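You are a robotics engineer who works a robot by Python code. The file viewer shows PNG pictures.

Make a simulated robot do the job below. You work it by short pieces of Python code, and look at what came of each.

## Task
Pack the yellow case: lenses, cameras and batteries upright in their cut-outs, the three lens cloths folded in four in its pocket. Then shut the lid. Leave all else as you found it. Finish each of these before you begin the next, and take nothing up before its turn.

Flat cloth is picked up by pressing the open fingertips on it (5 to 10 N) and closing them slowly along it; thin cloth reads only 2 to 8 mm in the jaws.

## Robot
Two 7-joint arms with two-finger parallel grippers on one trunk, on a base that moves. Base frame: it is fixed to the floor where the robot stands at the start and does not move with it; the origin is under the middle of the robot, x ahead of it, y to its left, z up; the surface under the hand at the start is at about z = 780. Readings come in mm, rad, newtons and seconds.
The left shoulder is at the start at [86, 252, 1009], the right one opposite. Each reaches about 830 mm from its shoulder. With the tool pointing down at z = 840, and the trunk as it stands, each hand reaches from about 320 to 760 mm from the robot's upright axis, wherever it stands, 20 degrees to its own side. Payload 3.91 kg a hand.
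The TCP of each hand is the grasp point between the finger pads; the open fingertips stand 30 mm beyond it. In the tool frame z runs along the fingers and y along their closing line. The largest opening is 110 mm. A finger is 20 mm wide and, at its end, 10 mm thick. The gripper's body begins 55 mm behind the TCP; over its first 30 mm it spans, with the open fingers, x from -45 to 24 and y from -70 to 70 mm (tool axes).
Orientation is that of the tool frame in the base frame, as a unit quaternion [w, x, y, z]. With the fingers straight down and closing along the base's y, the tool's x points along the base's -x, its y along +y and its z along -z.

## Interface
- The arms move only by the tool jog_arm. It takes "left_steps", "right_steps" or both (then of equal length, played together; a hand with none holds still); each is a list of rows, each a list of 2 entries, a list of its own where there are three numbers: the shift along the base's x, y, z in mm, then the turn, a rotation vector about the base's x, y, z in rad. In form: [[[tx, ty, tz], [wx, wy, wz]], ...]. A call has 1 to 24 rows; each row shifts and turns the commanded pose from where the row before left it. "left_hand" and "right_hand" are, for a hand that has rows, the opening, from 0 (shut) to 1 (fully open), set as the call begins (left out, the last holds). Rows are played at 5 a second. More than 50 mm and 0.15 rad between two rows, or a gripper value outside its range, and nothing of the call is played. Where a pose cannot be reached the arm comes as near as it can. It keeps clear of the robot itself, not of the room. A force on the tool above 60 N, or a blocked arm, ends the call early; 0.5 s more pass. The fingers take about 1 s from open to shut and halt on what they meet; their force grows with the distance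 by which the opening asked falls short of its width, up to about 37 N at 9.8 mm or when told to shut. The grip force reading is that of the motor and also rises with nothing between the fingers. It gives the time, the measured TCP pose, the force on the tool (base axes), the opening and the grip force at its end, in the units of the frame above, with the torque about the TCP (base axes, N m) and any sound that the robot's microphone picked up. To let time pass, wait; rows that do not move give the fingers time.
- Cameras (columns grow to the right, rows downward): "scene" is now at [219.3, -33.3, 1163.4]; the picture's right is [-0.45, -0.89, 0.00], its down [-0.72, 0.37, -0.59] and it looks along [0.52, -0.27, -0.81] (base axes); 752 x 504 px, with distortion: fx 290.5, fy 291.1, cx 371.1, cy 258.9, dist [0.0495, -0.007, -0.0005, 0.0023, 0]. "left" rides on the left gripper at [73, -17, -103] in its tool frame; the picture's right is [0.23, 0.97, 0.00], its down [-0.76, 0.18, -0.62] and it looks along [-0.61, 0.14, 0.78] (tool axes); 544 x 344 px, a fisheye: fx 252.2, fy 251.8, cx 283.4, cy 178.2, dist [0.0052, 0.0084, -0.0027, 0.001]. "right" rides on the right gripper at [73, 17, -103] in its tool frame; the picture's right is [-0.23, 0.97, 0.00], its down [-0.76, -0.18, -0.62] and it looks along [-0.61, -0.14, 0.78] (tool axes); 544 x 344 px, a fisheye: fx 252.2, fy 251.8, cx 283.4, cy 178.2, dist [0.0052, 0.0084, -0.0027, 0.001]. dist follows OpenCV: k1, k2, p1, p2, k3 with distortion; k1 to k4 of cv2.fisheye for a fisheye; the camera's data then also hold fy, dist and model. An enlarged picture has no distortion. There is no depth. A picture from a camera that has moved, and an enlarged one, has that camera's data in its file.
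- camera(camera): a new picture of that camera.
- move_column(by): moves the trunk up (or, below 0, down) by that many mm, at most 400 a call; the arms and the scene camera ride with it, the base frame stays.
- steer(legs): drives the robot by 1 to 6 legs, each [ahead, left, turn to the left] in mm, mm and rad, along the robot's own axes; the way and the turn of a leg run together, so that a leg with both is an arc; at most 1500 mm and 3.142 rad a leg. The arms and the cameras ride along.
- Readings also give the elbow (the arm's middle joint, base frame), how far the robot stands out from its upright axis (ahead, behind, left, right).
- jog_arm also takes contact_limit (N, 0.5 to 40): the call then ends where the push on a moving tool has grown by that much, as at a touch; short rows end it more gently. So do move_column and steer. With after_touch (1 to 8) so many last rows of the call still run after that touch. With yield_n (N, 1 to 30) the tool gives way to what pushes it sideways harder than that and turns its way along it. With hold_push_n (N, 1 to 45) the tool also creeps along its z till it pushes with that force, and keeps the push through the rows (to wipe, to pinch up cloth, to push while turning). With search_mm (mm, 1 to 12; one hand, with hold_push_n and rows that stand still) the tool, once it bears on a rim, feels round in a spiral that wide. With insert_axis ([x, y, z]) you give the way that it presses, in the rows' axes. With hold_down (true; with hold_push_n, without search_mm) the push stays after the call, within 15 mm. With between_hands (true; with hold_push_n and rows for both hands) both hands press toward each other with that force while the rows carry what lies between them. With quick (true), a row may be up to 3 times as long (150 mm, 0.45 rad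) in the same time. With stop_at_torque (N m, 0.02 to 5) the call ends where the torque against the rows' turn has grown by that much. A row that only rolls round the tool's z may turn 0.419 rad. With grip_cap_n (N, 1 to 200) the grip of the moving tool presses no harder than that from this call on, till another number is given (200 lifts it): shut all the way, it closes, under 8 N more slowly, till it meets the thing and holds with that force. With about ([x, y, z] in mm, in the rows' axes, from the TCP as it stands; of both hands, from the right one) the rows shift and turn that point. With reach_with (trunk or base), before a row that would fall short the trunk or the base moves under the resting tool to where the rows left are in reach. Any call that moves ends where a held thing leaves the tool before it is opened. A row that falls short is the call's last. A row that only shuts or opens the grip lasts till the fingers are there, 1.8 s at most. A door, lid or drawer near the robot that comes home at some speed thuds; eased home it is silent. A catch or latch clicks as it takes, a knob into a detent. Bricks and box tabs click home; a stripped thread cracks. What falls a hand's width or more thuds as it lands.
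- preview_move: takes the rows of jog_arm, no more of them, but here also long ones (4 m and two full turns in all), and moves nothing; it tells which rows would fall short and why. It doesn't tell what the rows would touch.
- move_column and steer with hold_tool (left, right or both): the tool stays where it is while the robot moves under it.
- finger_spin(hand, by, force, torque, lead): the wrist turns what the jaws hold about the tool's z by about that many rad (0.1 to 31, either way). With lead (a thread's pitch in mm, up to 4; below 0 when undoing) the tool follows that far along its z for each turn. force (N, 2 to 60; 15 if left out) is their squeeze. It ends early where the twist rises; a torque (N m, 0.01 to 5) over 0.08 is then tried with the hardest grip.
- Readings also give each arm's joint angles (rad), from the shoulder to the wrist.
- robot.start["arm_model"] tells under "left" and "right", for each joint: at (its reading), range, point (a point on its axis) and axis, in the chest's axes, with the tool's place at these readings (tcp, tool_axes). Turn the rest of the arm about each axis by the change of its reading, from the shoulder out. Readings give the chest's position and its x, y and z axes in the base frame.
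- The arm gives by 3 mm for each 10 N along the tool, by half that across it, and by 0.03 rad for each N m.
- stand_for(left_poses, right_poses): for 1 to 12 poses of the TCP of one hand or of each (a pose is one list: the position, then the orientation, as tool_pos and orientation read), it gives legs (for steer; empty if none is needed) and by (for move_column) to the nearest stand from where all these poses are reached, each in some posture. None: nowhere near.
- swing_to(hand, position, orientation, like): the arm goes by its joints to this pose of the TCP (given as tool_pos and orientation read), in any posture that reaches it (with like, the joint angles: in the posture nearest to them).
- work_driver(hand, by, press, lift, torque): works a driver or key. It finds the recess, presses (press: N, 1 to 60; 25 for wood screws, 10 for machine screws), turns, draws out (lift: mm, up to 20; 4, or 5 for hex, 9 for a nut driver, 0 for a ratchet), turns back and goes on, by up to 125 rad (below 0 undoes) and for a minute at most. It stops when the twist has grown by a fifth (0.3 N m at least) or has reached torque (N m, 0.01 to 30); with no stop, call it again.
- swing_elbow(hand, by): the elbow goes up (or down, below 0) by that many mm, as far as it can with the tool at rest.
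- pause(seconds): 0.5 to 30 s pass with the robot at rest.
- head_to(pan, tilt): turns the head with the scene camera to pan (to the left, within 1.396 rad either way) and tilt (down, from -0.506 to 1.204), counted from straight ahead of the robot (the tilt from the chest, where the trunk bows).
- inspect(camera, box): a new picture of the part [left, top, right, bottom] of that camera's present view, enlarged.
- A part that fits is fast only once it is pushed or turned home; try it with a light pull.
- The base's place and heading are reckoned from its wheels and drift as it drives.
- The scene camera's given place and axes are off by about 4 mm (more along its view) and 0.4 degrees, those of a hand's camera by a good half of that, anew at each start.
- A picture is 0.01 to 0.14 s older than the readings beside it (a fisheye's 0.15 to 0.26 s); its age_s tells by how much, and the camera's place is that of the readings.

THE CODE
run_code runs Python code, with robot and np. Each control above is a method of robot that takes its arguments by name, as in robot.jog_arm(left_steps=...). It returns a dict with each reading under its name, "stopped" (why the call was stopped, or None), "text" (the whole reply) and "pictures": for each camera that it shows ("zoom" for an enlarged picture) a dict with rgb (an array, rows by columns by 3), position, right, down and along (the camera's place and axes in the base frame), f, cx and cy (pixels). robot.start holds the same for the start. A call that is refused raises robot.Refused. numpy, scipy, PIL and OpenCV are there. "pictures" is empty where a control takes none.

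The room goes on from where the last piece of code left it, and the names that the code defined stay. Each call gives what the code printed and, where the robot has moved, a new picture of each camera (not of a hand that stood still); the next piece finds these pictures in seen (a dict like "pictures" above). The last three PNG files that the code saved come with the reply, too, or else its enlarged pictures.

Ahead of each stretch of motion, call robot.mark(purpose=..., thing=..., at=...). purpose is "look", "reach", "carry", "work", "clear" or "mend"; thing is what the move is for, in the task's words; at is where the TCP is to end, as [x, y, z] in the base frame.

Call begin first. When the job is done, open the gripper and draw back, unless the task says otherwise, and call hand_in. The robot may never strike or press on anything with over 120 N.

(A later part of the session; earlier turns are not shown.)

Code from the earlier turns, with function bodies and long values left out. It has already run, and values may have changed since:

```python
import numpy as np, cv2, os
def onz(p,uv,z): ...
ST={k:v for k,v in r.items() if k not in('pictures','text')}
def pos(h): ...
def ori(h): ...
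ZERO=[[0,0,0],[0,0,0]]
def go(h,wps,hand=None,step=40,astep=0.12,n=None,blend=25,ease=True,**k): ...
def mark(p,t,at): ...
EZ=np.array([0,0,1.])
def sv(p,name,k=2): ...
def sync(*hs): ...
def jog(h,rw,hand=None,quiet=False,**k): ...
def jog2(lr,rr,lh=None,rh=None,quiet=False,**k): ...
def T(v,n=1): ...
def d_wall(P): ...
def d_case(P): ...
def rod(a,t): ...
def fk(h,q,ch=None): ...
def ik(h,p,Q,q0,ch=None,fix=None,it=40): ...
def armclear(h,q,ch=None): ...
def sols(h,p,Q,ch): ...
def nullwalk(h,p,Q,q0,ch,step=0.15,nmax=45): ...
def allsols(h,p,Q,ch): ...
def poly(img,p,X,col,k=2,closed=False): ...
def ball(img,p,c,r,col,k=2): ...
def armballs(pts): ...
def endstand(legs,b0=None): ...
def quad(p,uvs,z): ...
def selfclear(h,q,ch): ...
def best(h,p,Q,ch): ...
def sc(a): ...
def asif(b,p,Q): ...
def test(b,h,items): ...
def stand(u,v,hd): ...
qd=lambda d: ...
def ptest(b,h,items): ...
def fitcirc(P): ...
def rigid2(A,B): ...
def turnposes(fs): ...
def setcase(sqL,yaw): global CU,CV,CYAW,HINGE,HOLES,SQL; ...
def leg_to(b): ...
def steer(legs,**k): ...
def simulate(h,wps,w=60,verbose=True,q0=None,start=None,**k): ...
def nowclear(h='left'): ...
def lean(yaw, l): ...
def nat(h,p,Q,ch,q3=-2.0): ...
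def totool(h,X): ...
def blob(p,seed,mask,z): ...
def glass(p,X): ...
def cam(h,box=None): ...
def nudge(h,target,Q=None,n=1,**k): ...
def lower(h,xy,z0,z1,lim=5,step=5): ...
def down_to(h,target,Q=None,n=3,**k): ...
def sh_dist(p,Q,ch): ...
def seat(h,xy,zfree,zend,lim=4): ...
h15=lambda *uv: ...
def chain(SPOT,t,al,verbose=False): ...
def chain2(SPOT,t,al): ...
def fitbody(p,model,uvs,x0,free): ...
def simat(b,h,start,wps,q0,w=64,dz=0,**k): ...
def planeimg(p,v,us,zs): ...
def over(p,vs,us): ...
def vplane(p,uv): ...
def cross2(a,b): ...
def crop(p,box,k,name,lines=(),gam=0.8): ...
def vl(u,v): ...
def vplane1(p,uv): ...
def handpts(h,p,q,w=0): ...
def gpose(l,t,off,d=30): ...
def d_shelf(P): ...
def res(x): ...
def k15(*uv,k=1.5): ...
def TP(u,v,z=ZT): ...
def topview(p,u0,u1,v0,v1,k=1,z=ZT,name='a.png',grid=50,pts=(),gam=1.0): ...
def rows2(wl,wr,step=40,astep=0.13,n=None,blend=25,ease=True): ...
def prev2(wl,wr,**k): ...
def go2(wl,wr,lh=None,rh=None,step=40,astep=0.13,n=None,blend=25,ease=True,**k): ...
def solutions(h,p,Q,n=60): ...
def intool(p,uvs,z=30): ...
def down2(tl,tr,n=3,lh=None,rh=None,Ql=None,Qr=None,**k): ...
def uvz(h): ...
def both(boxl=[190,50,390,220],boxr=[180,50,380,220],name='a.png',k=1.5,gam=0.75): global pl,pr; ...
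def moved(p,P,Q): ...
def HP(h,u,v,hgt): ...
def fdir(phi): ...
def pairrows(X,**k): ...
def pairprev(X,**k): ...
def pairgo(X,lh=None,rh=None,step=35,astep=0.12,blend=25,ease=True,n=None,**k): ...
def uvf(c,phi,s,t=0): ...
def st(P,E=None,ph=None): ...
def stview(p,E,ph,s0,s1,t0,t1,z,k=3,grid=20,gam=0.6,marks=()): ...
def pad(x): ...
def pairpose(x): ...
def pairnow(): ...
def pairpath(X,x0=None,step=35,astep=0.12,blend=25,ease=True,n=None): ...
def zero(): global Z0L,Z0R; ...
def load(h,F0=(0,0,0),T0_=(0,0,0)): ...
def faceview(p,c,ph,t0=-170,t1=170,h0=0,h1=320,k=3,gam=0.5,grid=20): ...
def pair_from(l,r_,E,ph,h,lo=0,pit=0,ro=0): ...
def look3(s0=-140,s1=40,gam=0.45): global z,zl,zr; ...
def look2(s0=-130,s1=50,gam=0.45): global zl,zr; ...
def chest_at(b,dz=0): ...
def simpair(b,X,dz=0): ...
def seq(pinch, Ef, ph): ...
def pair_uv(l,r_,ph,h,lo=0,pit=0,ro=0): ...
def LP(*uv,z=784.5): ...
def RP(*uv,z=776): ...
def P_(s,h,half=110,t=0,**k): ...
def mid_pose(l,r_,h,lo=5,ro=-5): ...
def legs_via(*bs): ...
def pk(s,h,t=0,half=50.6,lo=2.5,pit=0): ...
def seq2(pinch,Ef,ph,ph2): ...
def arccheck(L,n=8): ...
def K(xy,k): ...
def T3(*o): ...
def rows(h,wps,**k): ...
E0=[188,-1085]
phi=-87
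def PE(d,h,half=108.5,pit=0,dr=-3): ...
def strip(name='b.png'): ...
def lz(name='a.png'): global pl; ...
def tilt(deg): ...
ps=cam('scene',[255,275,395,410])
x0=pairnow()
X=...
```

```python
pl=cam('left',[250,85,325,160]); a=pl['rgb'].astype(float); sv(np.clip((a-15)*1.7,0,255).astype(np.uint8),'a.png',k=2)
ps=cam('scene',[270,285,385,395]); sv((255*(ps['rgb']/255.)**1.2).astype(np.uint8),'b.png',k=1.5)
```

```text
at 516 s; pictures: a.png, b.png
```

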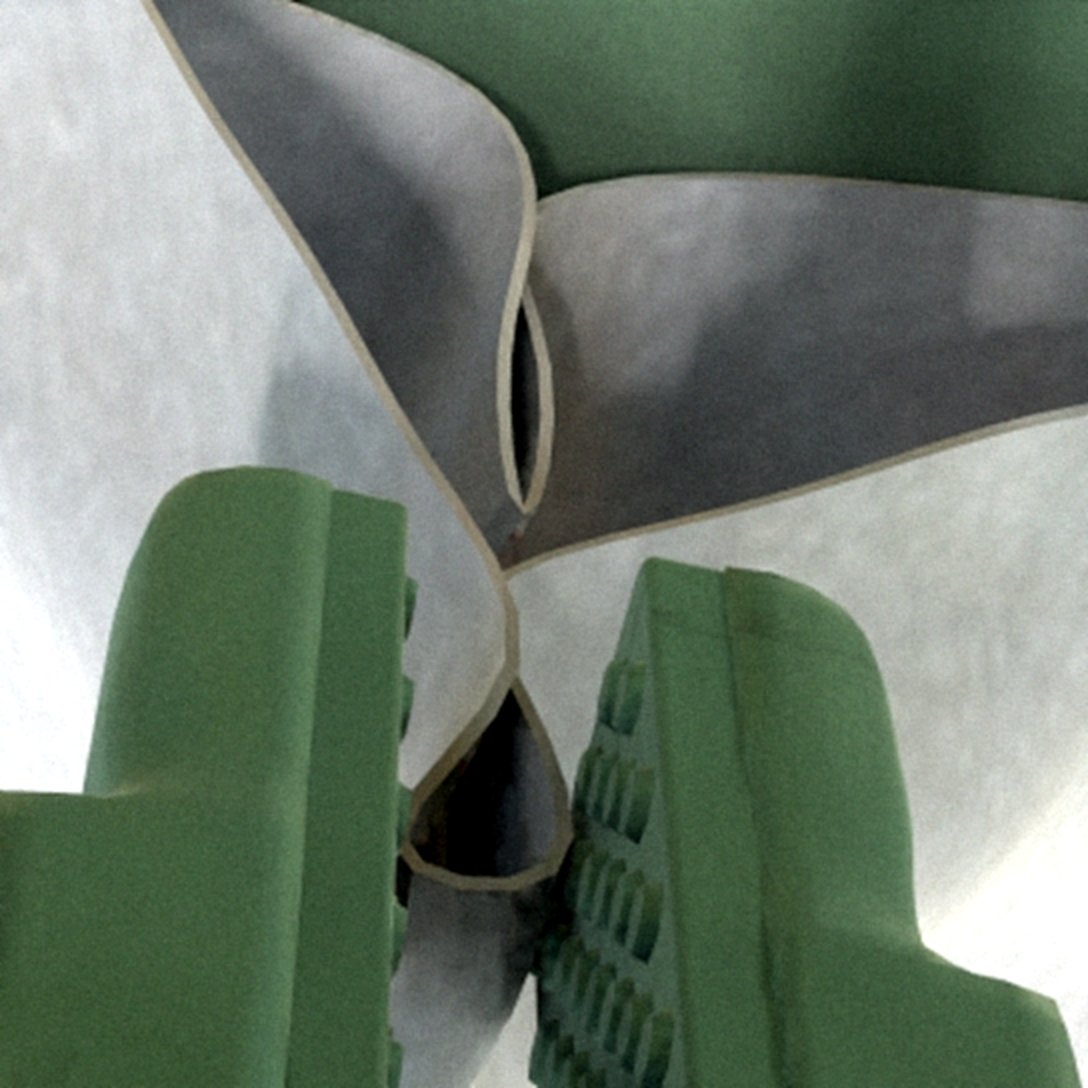

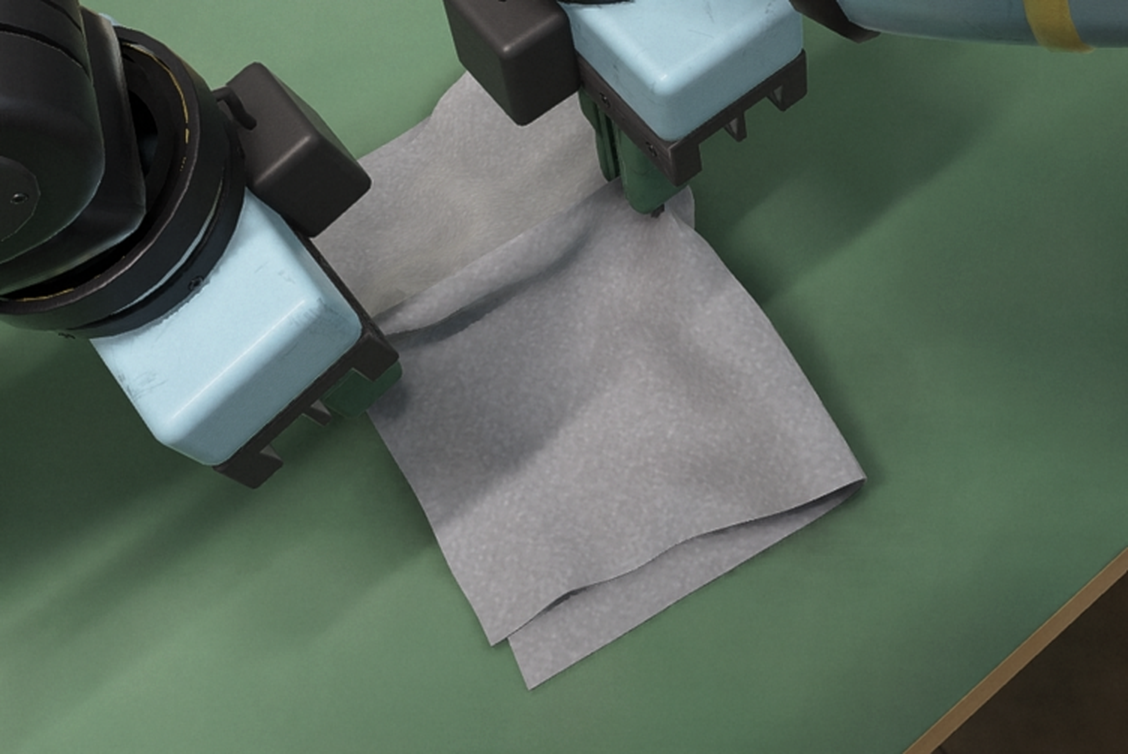

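```python
print('crest base',st(onz(pl,np.array([(535,200),(300,2),(1080,203)])/2,783)),'apex if 25 high',st(onz(pl,np.array([(525,510)])/2,808)),'if 35',st(onz(pl,np.array([(525,510)])/2,818)))
print(st(pos('left')+ori('left').apply([10,0,30])),st(pos('left')+ori('left').apply([-10,0,30])))
sync(); x0=pairnow(); x1=x0.copy(); x1[4]=26; x1[6]=0; x1[7]=0
mark('mend','white lens cloth: take the lower layer too',pairpose(x1)[0][0])
r=pairgo([x1],n=4,quiet=True)
pl=cam('left',[235,75,345,175]); a=pl['rgb'].astype(float); sv(np.clip((a-15)*1.6,0,255).astype(np.uint8),'a.png',k=2)
```

```text
crest base [[63.6  6.6]
 [54.8 -8.5]
 [55.8 36. ]] apex if 25 high [[64.3  7.6]] if 35 [[55.8  6.2]]
[[40.4  5.1]] [[59.6  5.1]]
pair [  197.  -1185.8     3.1    50.4    26.1     8.      0.2    -0.2     1.6    -8.1]
at 517 s; pictures: scene, right, left, a.png
```

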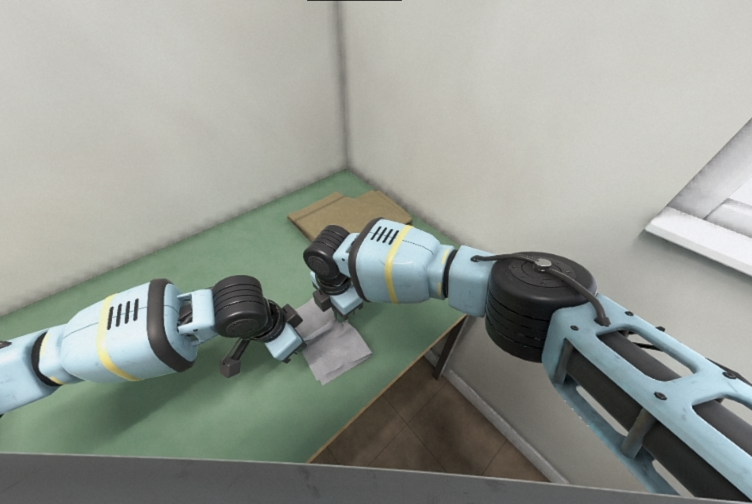

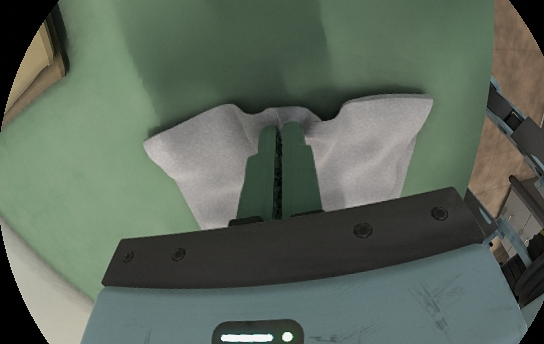

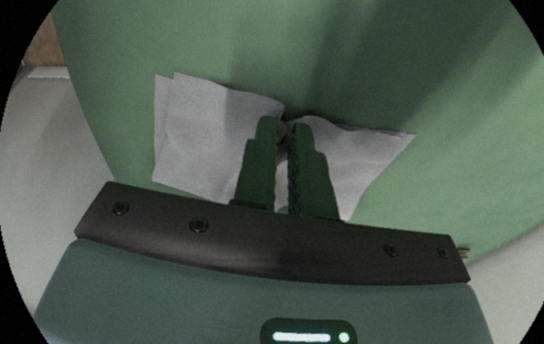

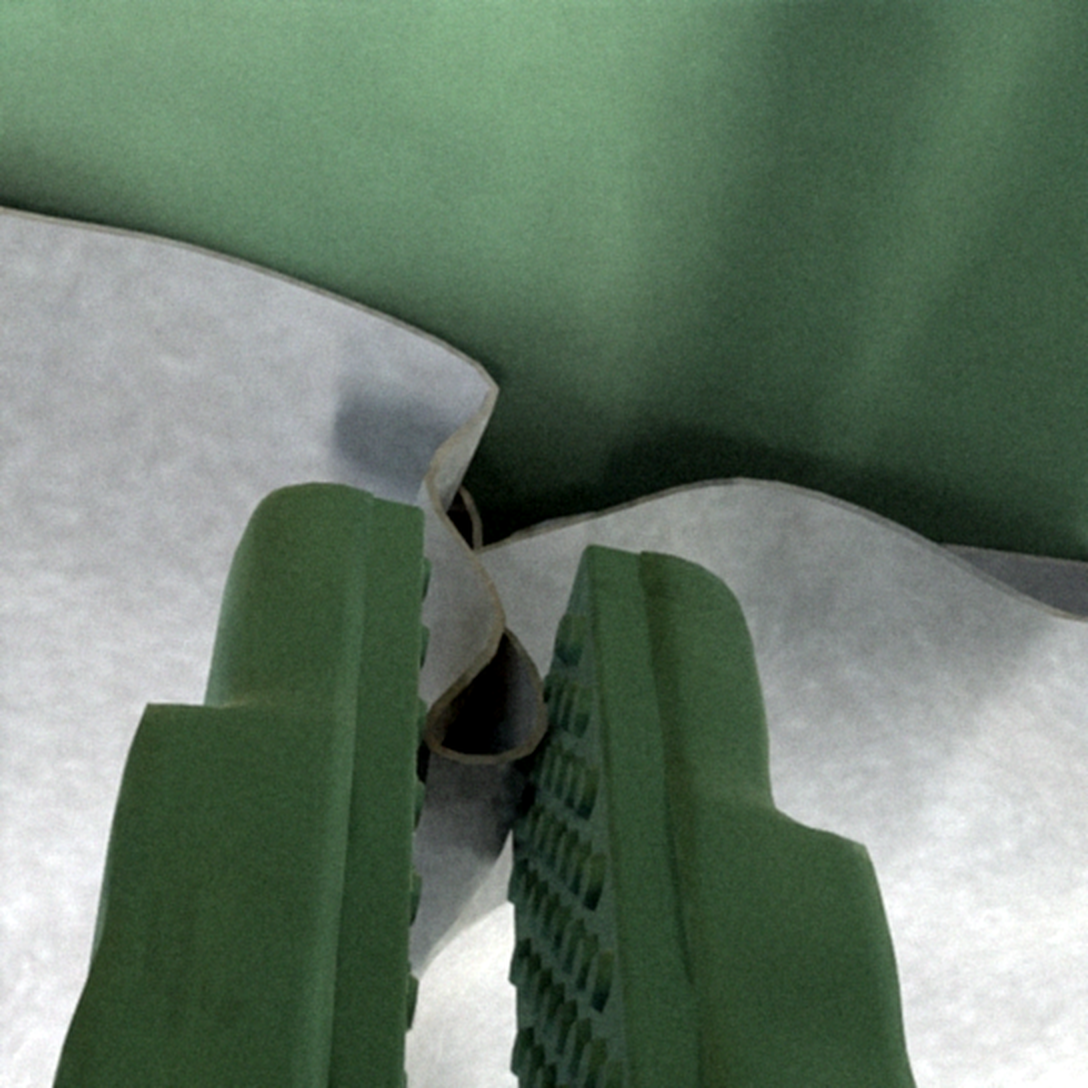

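```python
r=jog('left',[ZERO]*2,hand=0,grip_cap_n=200)
pl=cam('left',[235,75,345,175]); a=pl['rgb'].astype(float); sv(np.clip((a-15)*1.6,0,255).astype(np.uint8),'a.png',k=1.5)
ps=cam('scene',[270,285,385,395]); sv((255*(ps['rgb']/255.)**1.2).astype(np.uint8),'b.png',k=1.5)
pr=cam('right',[130,60,450,230]); sv(pr,'c.png',k=2)
```

```text
t 517.9 stopped: None
left [  270.2 -1012.6   837.3] z [-0.037 -0.276 -0.961] yaw -97.3 F [0.4, 0.5, 0.8] T [-0.04, 0.05, -0.01] w 2.0 g 36.2 q [1.121, 0.822, -1.283, 2.025, 0.906, -1.264, 0.351] elb [391.1, -675.1, 1049.1]
  > left joints allow a turn about the tool's z of: [4.014, -3.665]
at 518 s; pictures: scene, left, a.png, b.png, c.png
```

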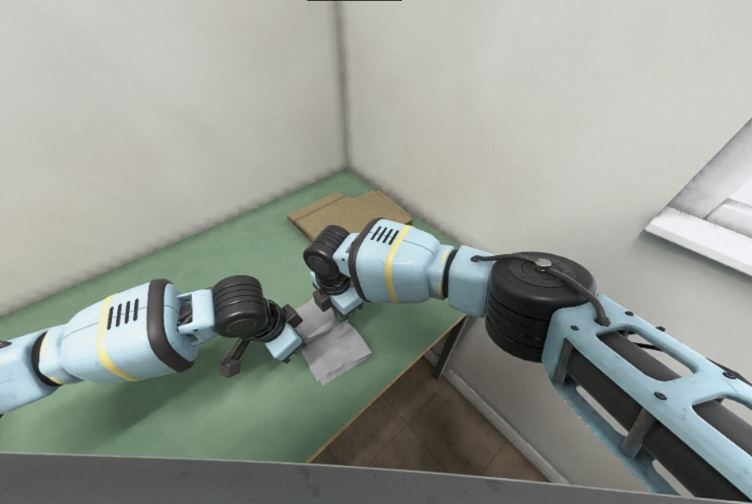

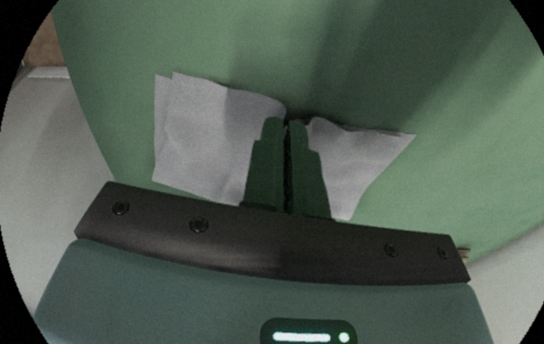

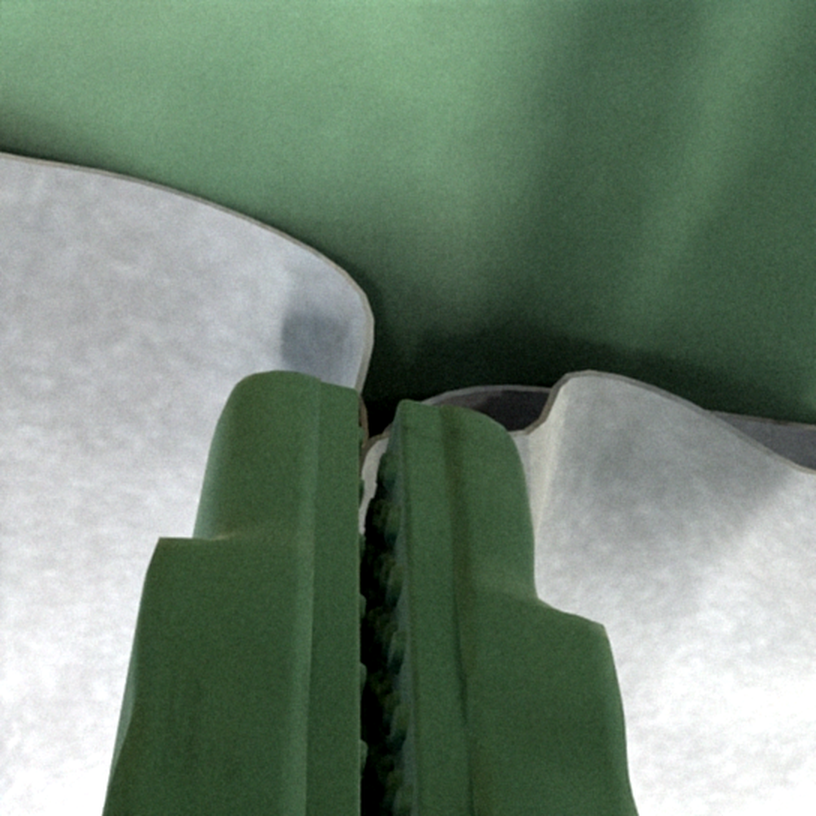

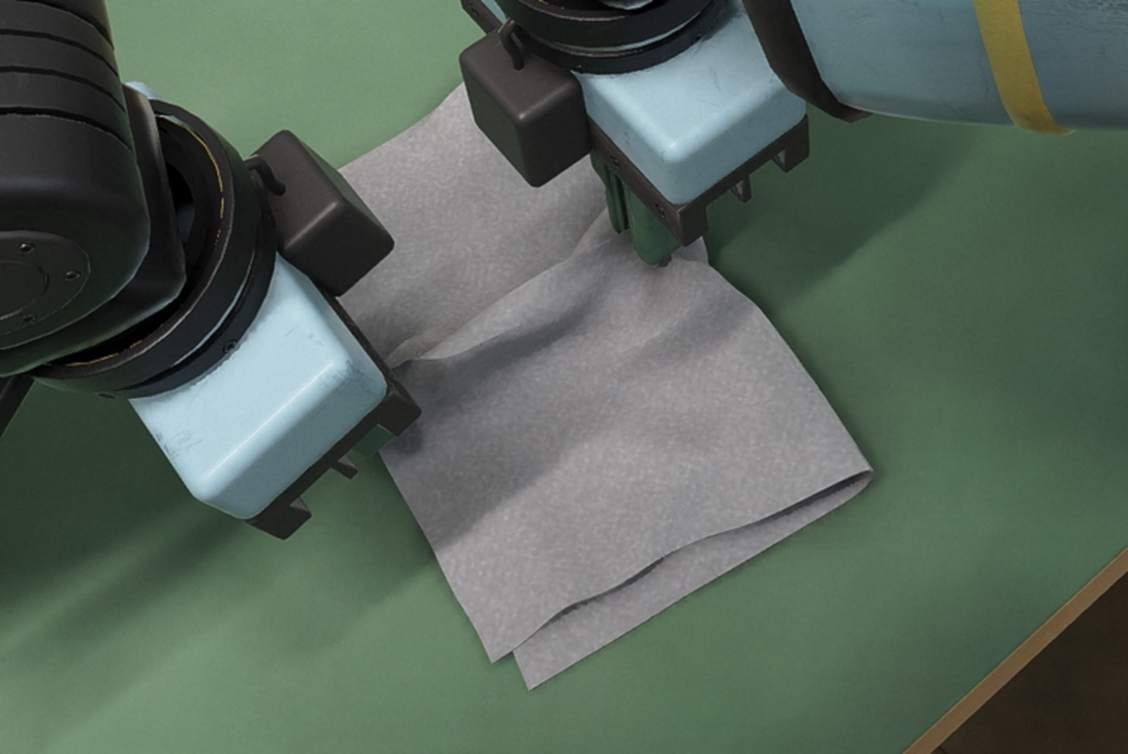

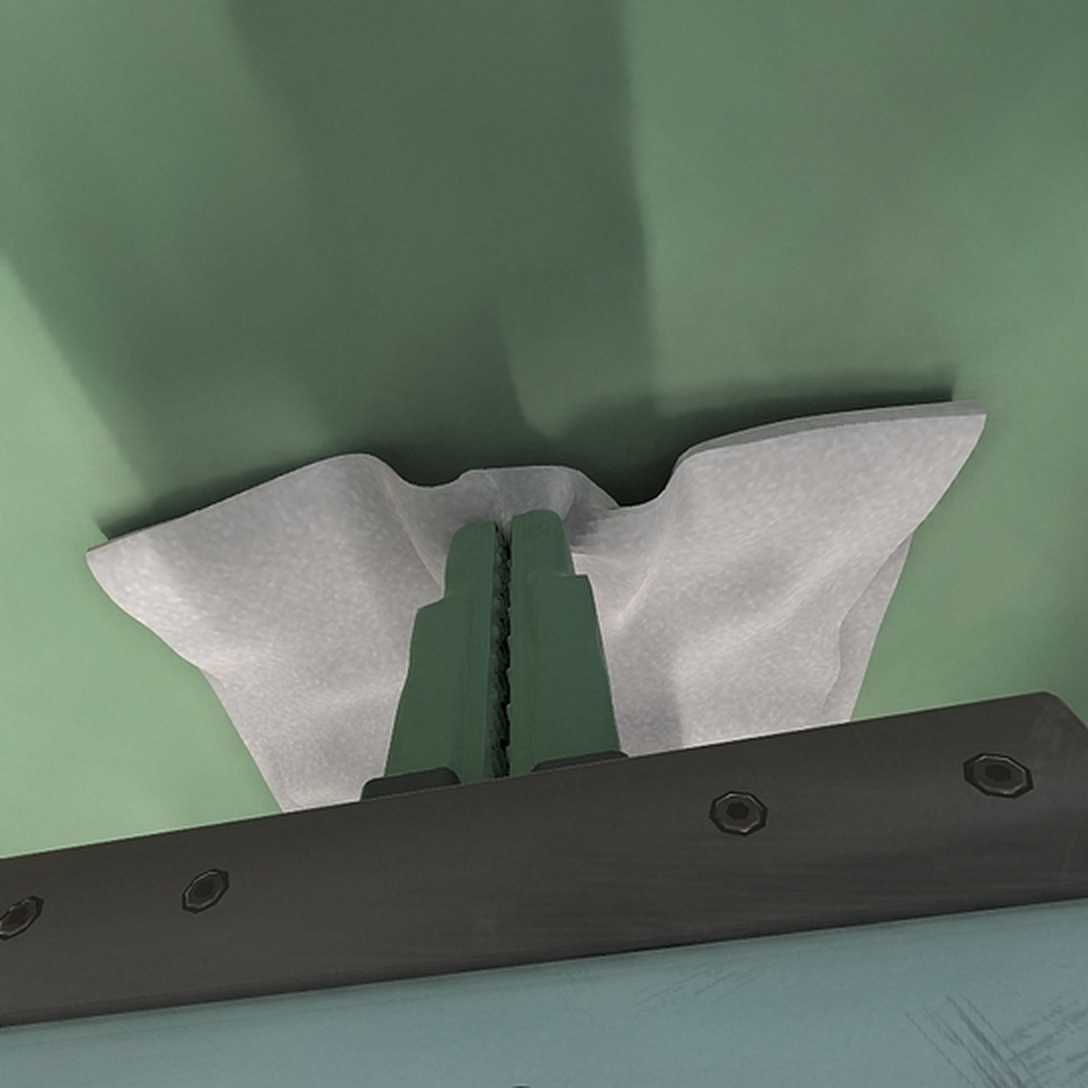

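```python
mark('mend','white lens cloth: take the lower layer too',pos('left'))
r=jog('left',[ZERO],hand=30/110)
pl=cam('left',[215,70,365,190]); a=pl['rgb'].astype(float); sv(np.clip((a-15)*1.6,0,255).astype(np.uint8),'a.png',k=2)
ps=cam('scene',[270,285,385,395]); sv((255*(ps['rgb']/255.)**1.2).astype(np.uint8),'b.png',k=1.5)
```

```text
t 518.7 stopped: None
left [  270.2 -1012.6   837.4] z [-0.037 -0.276 -0.961] yaw -97.3 F [0.3, 0.5, 0.9] T [-0.03, 0.03, 0.0] w 30.0 g 0.1 q [1.121, 0.822, -1.283, 2.025, 0.906, -1.264, 0.351] elb [391.1, -675.1, 1049.1]
  > left joints allow a turn about the tool's z of: [4.014, -3.665]
at 519 s; pictures: scene, left, a.png, b.png
```

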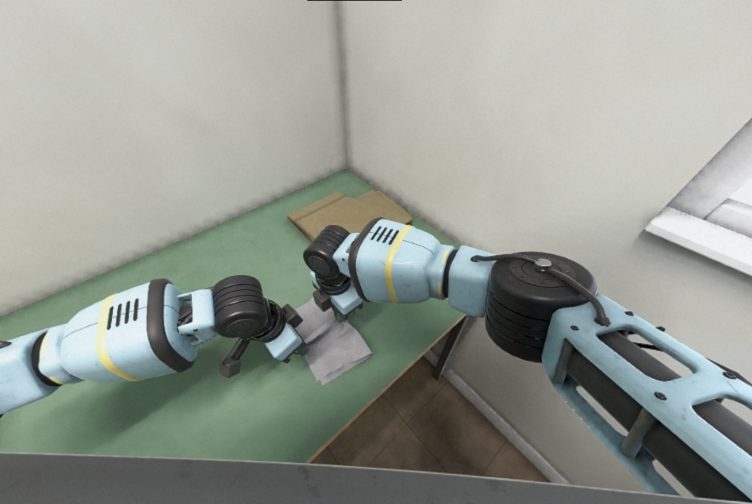

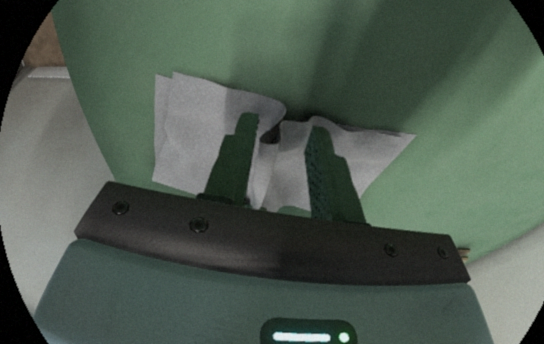

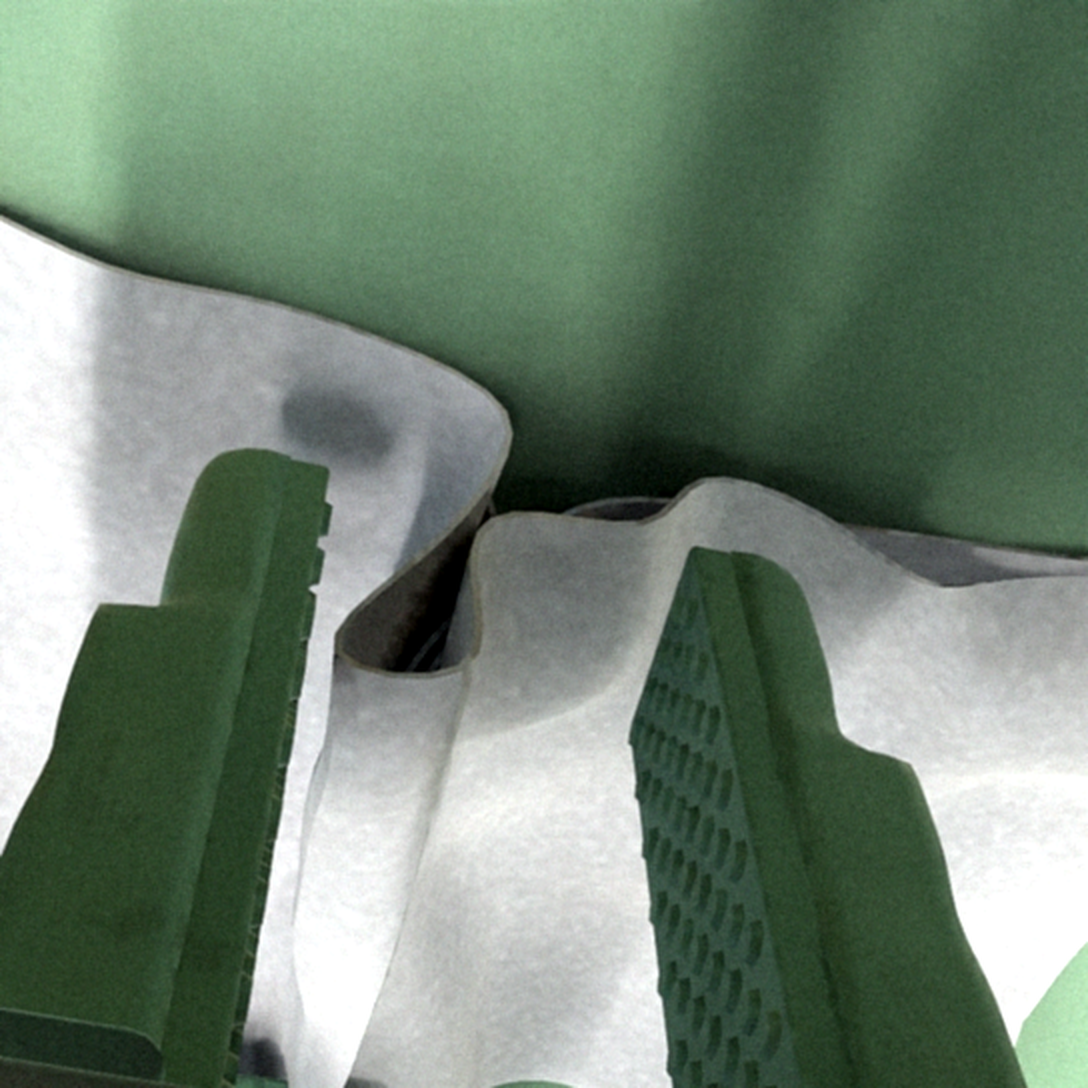

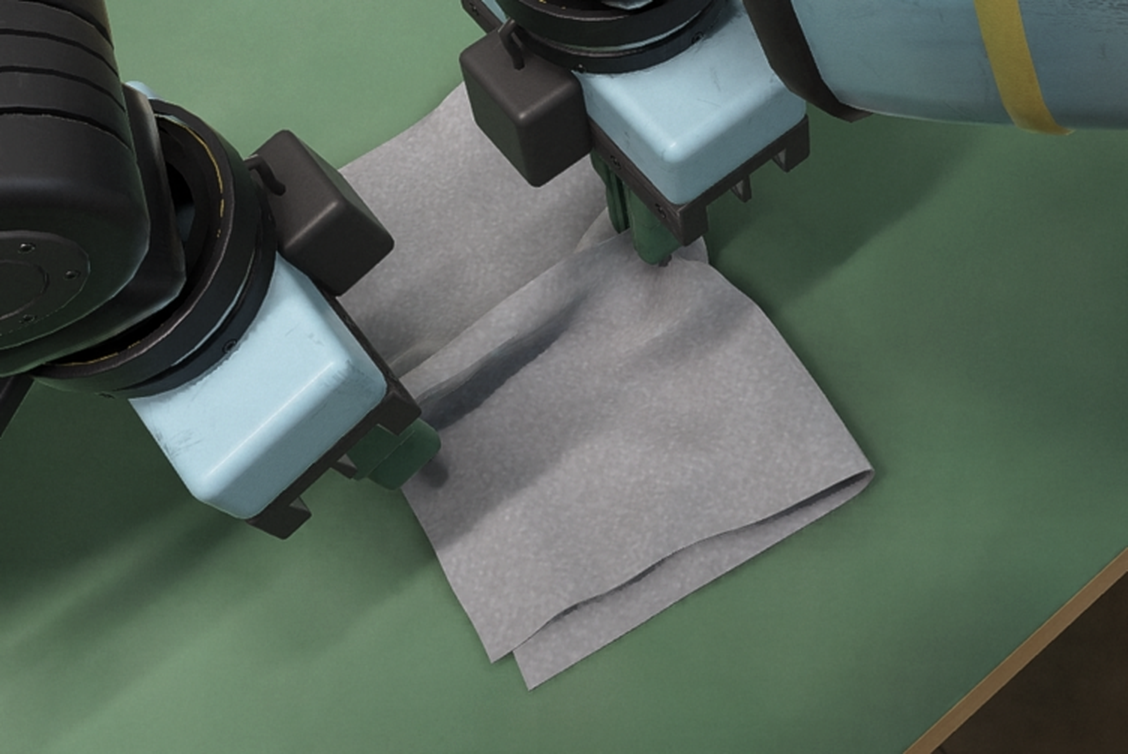

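```python
sync('left'); q=ori('left')
tip=TP(*uvf(E0,phi,70,2.5),782.5+4.5); pL=tip-q.apply([0,0,30])
mid=TP(*uvf(E0,phi,68,2.5),782.5+22)-q.apply([0,0,30])
mark('mend','white lens cloth: take the lower layer too',pL)
r=go('left',[(mid,q),(pL,q)],step=12,blend=6,contact_limit=3)
pl=cam('left',[215,70,365,190]); a=pl['rgb'].astype(float); sv(np.clip((a-15)*1.6,0,255).astype(np.uint8),'a.png',k=2)
```

```text
t 520.5 stopped: None
left [  266.6 -1031.    815.5] z [-0.037 -0.275 -0.961] yaw -97.2 F [0.6, 0.2, 0.8] T [0.0, 0.07, -0.01] w 30.0 g 0.2 q [1.107, 0.752, -1.297, 1.932, 0.874, -1.237, 0.335] elb [381.9, -692.1, 1036.0]
  > left joints allow a turn about the tool's z of: [4.014, -3.665]
at 521 s; pictures: scene, left, a.png
```

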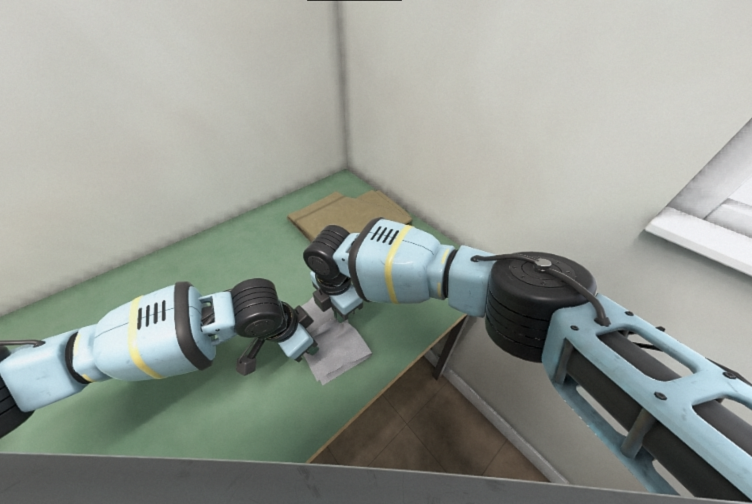

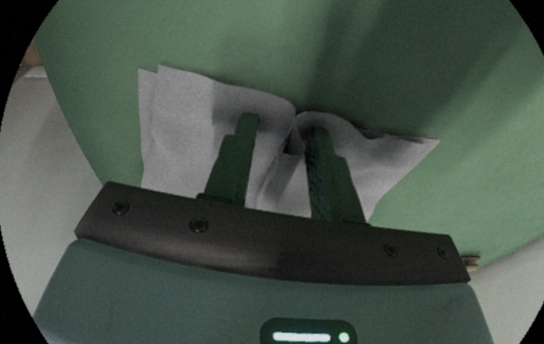

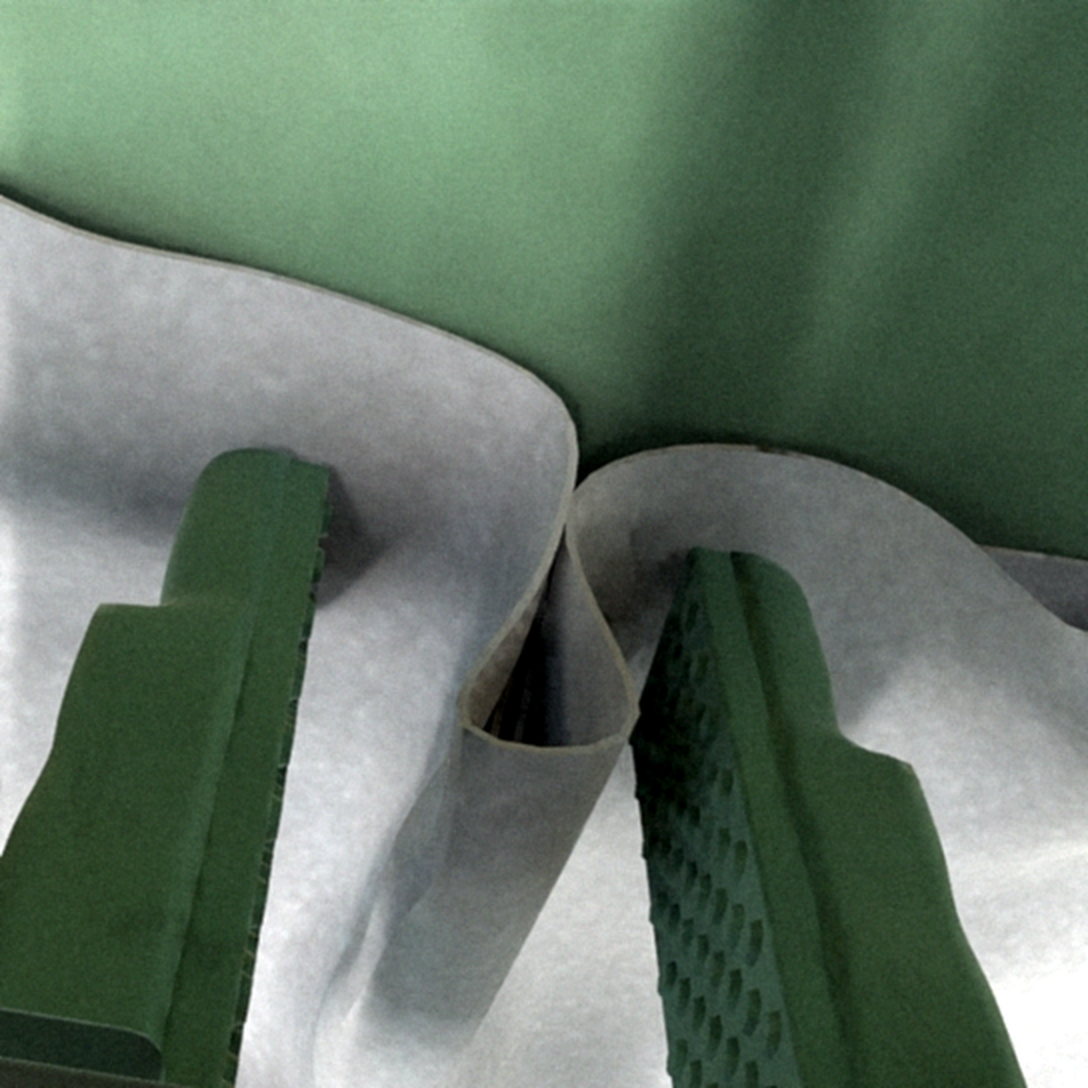

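```python
for z in (790,800,810,820): print(z,'top apex',st(onz(pl,np.array([(550,745)])/2,z)),'lower seen',st(onz(pl,np.array([(512,720)])/2,z)),'neck',st(onz(pl,np.array([(572,510)])/2,z)),'jaw',st([pos('left')+ori('left').apply([x,0,30-(z-787)/0.96]) for x in(10,-10)])[:,0])
pz=cam('left',[268,115,312,165]); a=pz['rgb'].astype(float); sv((255*np.clip(a/160,0,1)**0.55).astype(np.uint8),'a.png',k=1.6)
```

```text
790 top apex [[82.9 11.2]] lower seen [[80.5  6.9]] neck [[54.4  5.8]] jaw [59.  78.3]
800 top apex [[71.6  8.8]] lower seen [[69.5  4.9]] neck [[45.8  3.9]] jaw [56.1 75.4]
810 top apex [[60.4  6.4]] lower seen [[58.5  3. ]] neck [[37.3  2.1]] jaw [53.3 72.5]
820 top apex [[49.2  4. ]] lower seen [[47.5  1. ]] neck [[28.8  0.2]] jaw [50.4 69.6]
at 521 s; pictures: a.png
```

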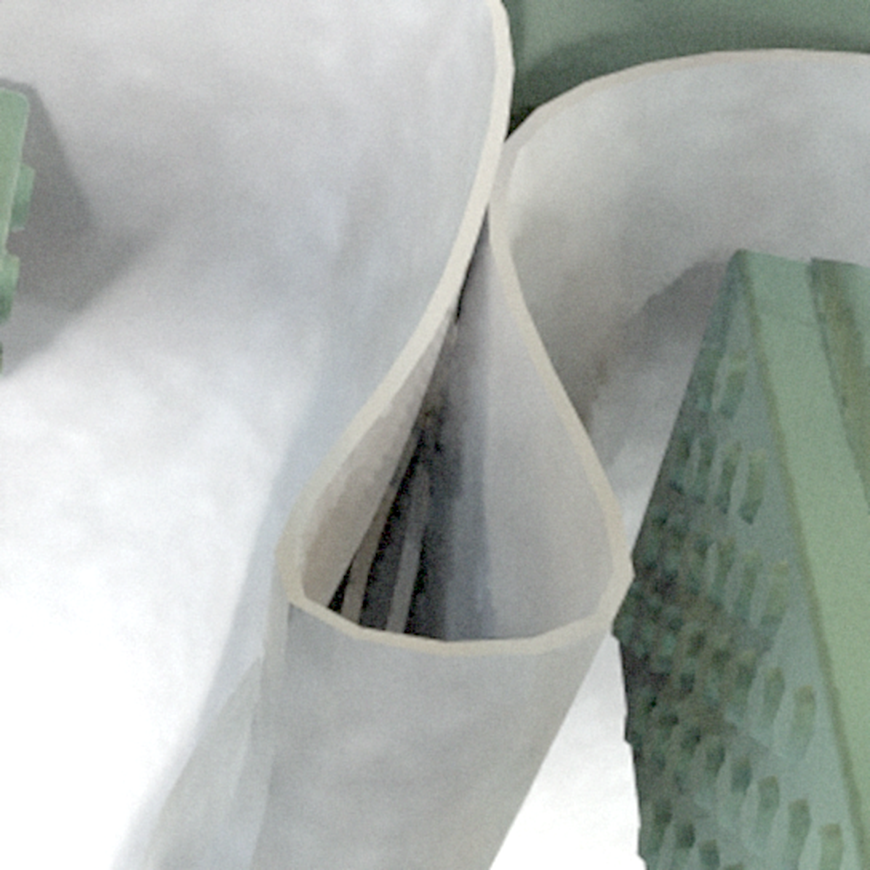

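```python
d=fdir(phi)*5.5+fdir(phi+90)*2.5-EZ*1
mark('mend','white lens cloth: take the lower layer too',pos('left')+d)
r=jog('left',T(d,1),quiet=True)
r=jog('left',[ZERO]*3,hand=0,grip_cap_n=200)
pl=cam('left',[215,70,365,190]); a=pl['rgb'].astype(float); sv(np.clip((a-15)*1.6,0,255).astype(np.uint8),'a.png',k=1.6)
print(pairnow().round(1))
```

```text
t 522.4 stopped: None
left [  268.1 -1037.2   815.1] z [-0.037 -0.276 -0.961] yaw -97.3 F [0.5, -0.1, 1.4] T [-0.02, 0.05, -0.02] w 3.0 g 37.5 q [1.114, 0.737, -1.295, 1.909, 0.88, -1.236, 0.325] elb [380.9, -698.0, 1035.1]
  > left joints allow a turn about the tool's z of: [4.014, -3.665]
[  198.  -1198.      3.     37.9    15.      8.      0.2   -22.4     2.4    -8.1]
at 522 s; pictures: scene, left, a.png
```

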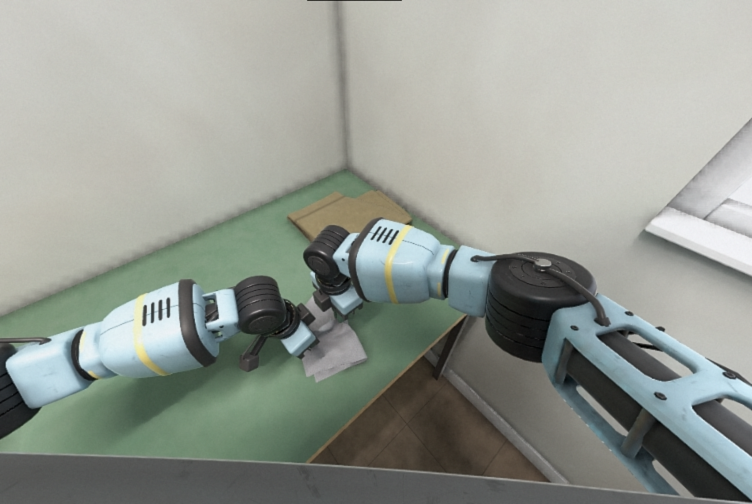

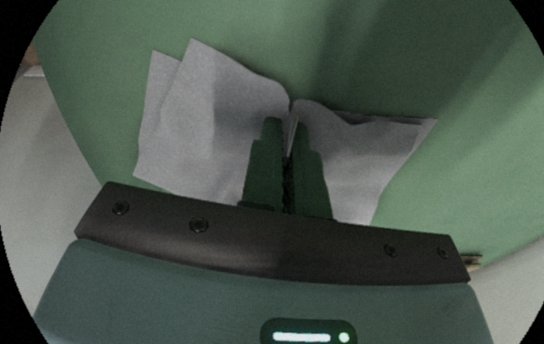

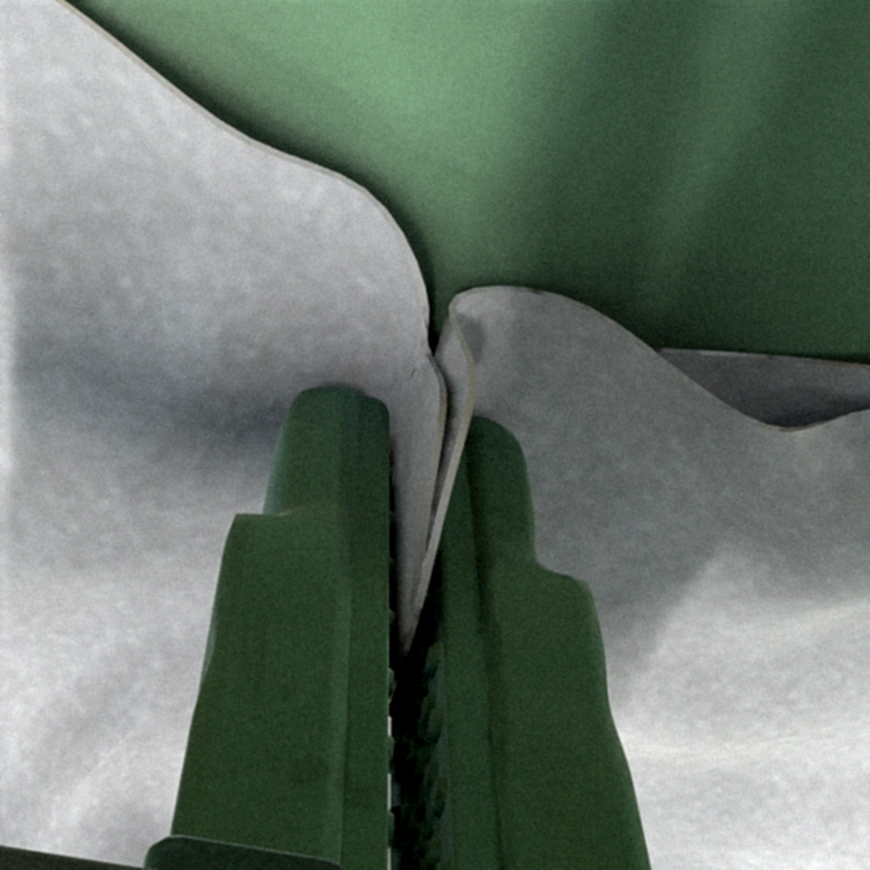

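```python
sync(); x0=pairnow()
x1=x0.copy(); x1[3]=38.8; x1[4]=35; x1[7]=-12; x1[8]=1; x1[6]=0
x2=x1.copy(); x2[4]=75
mark('carry','white lens cloth: second fold, lift',pairpose(x2)[0][0])
r=pairgo([x1,x2],n=5,blend=5)
both([170,20,400,220],[170,20,400,220],gam=0.85)
ps=cam('scene',[270,285,385,395]); sv((255*(ps['rgb']/255.)**1.2).astype(np.uint8),'b.png',k=1.2)
```

```text
t 523.9 stopped: None
left [  267.6 -1036.1   879. ] z [-0.037 -0.273 -0.961] yaw -97.3 F [-0.2, -1.8, 0.1] T [0.04, 0.03, -0.02] w 3.0 g 37.1 q [1.211, 0.773, -1.255, 2.03, 0.984, -1.356, 0.37] elb [396.0, -700.0, 1061.0]
right [  255.5 -1120.6   884.9] z [ 0.003 -0.    -1.   ] yaw 82.8 F [0.5, 1.7, -0.1] T [0.07, 0.0, 0.01] w 1.8 g 21.8 q [1.639, -0.117, -1.67, 1.08, 1.391, -1.396, -1.112] elb [-40.0, -1191.1, 1133.1]
  > left joints allow a turn about the tool's z of: [3.142, -3.491]
  > right joints allow a turn about the tool's z of: [4.189, -1.745]
pair [  198.  -1197.5     3.     38.5    74.3     8.     -0.    -13.2     1.1    -8. ]
at 524 s; pictures: scene, right, left, a.png, b.png
```

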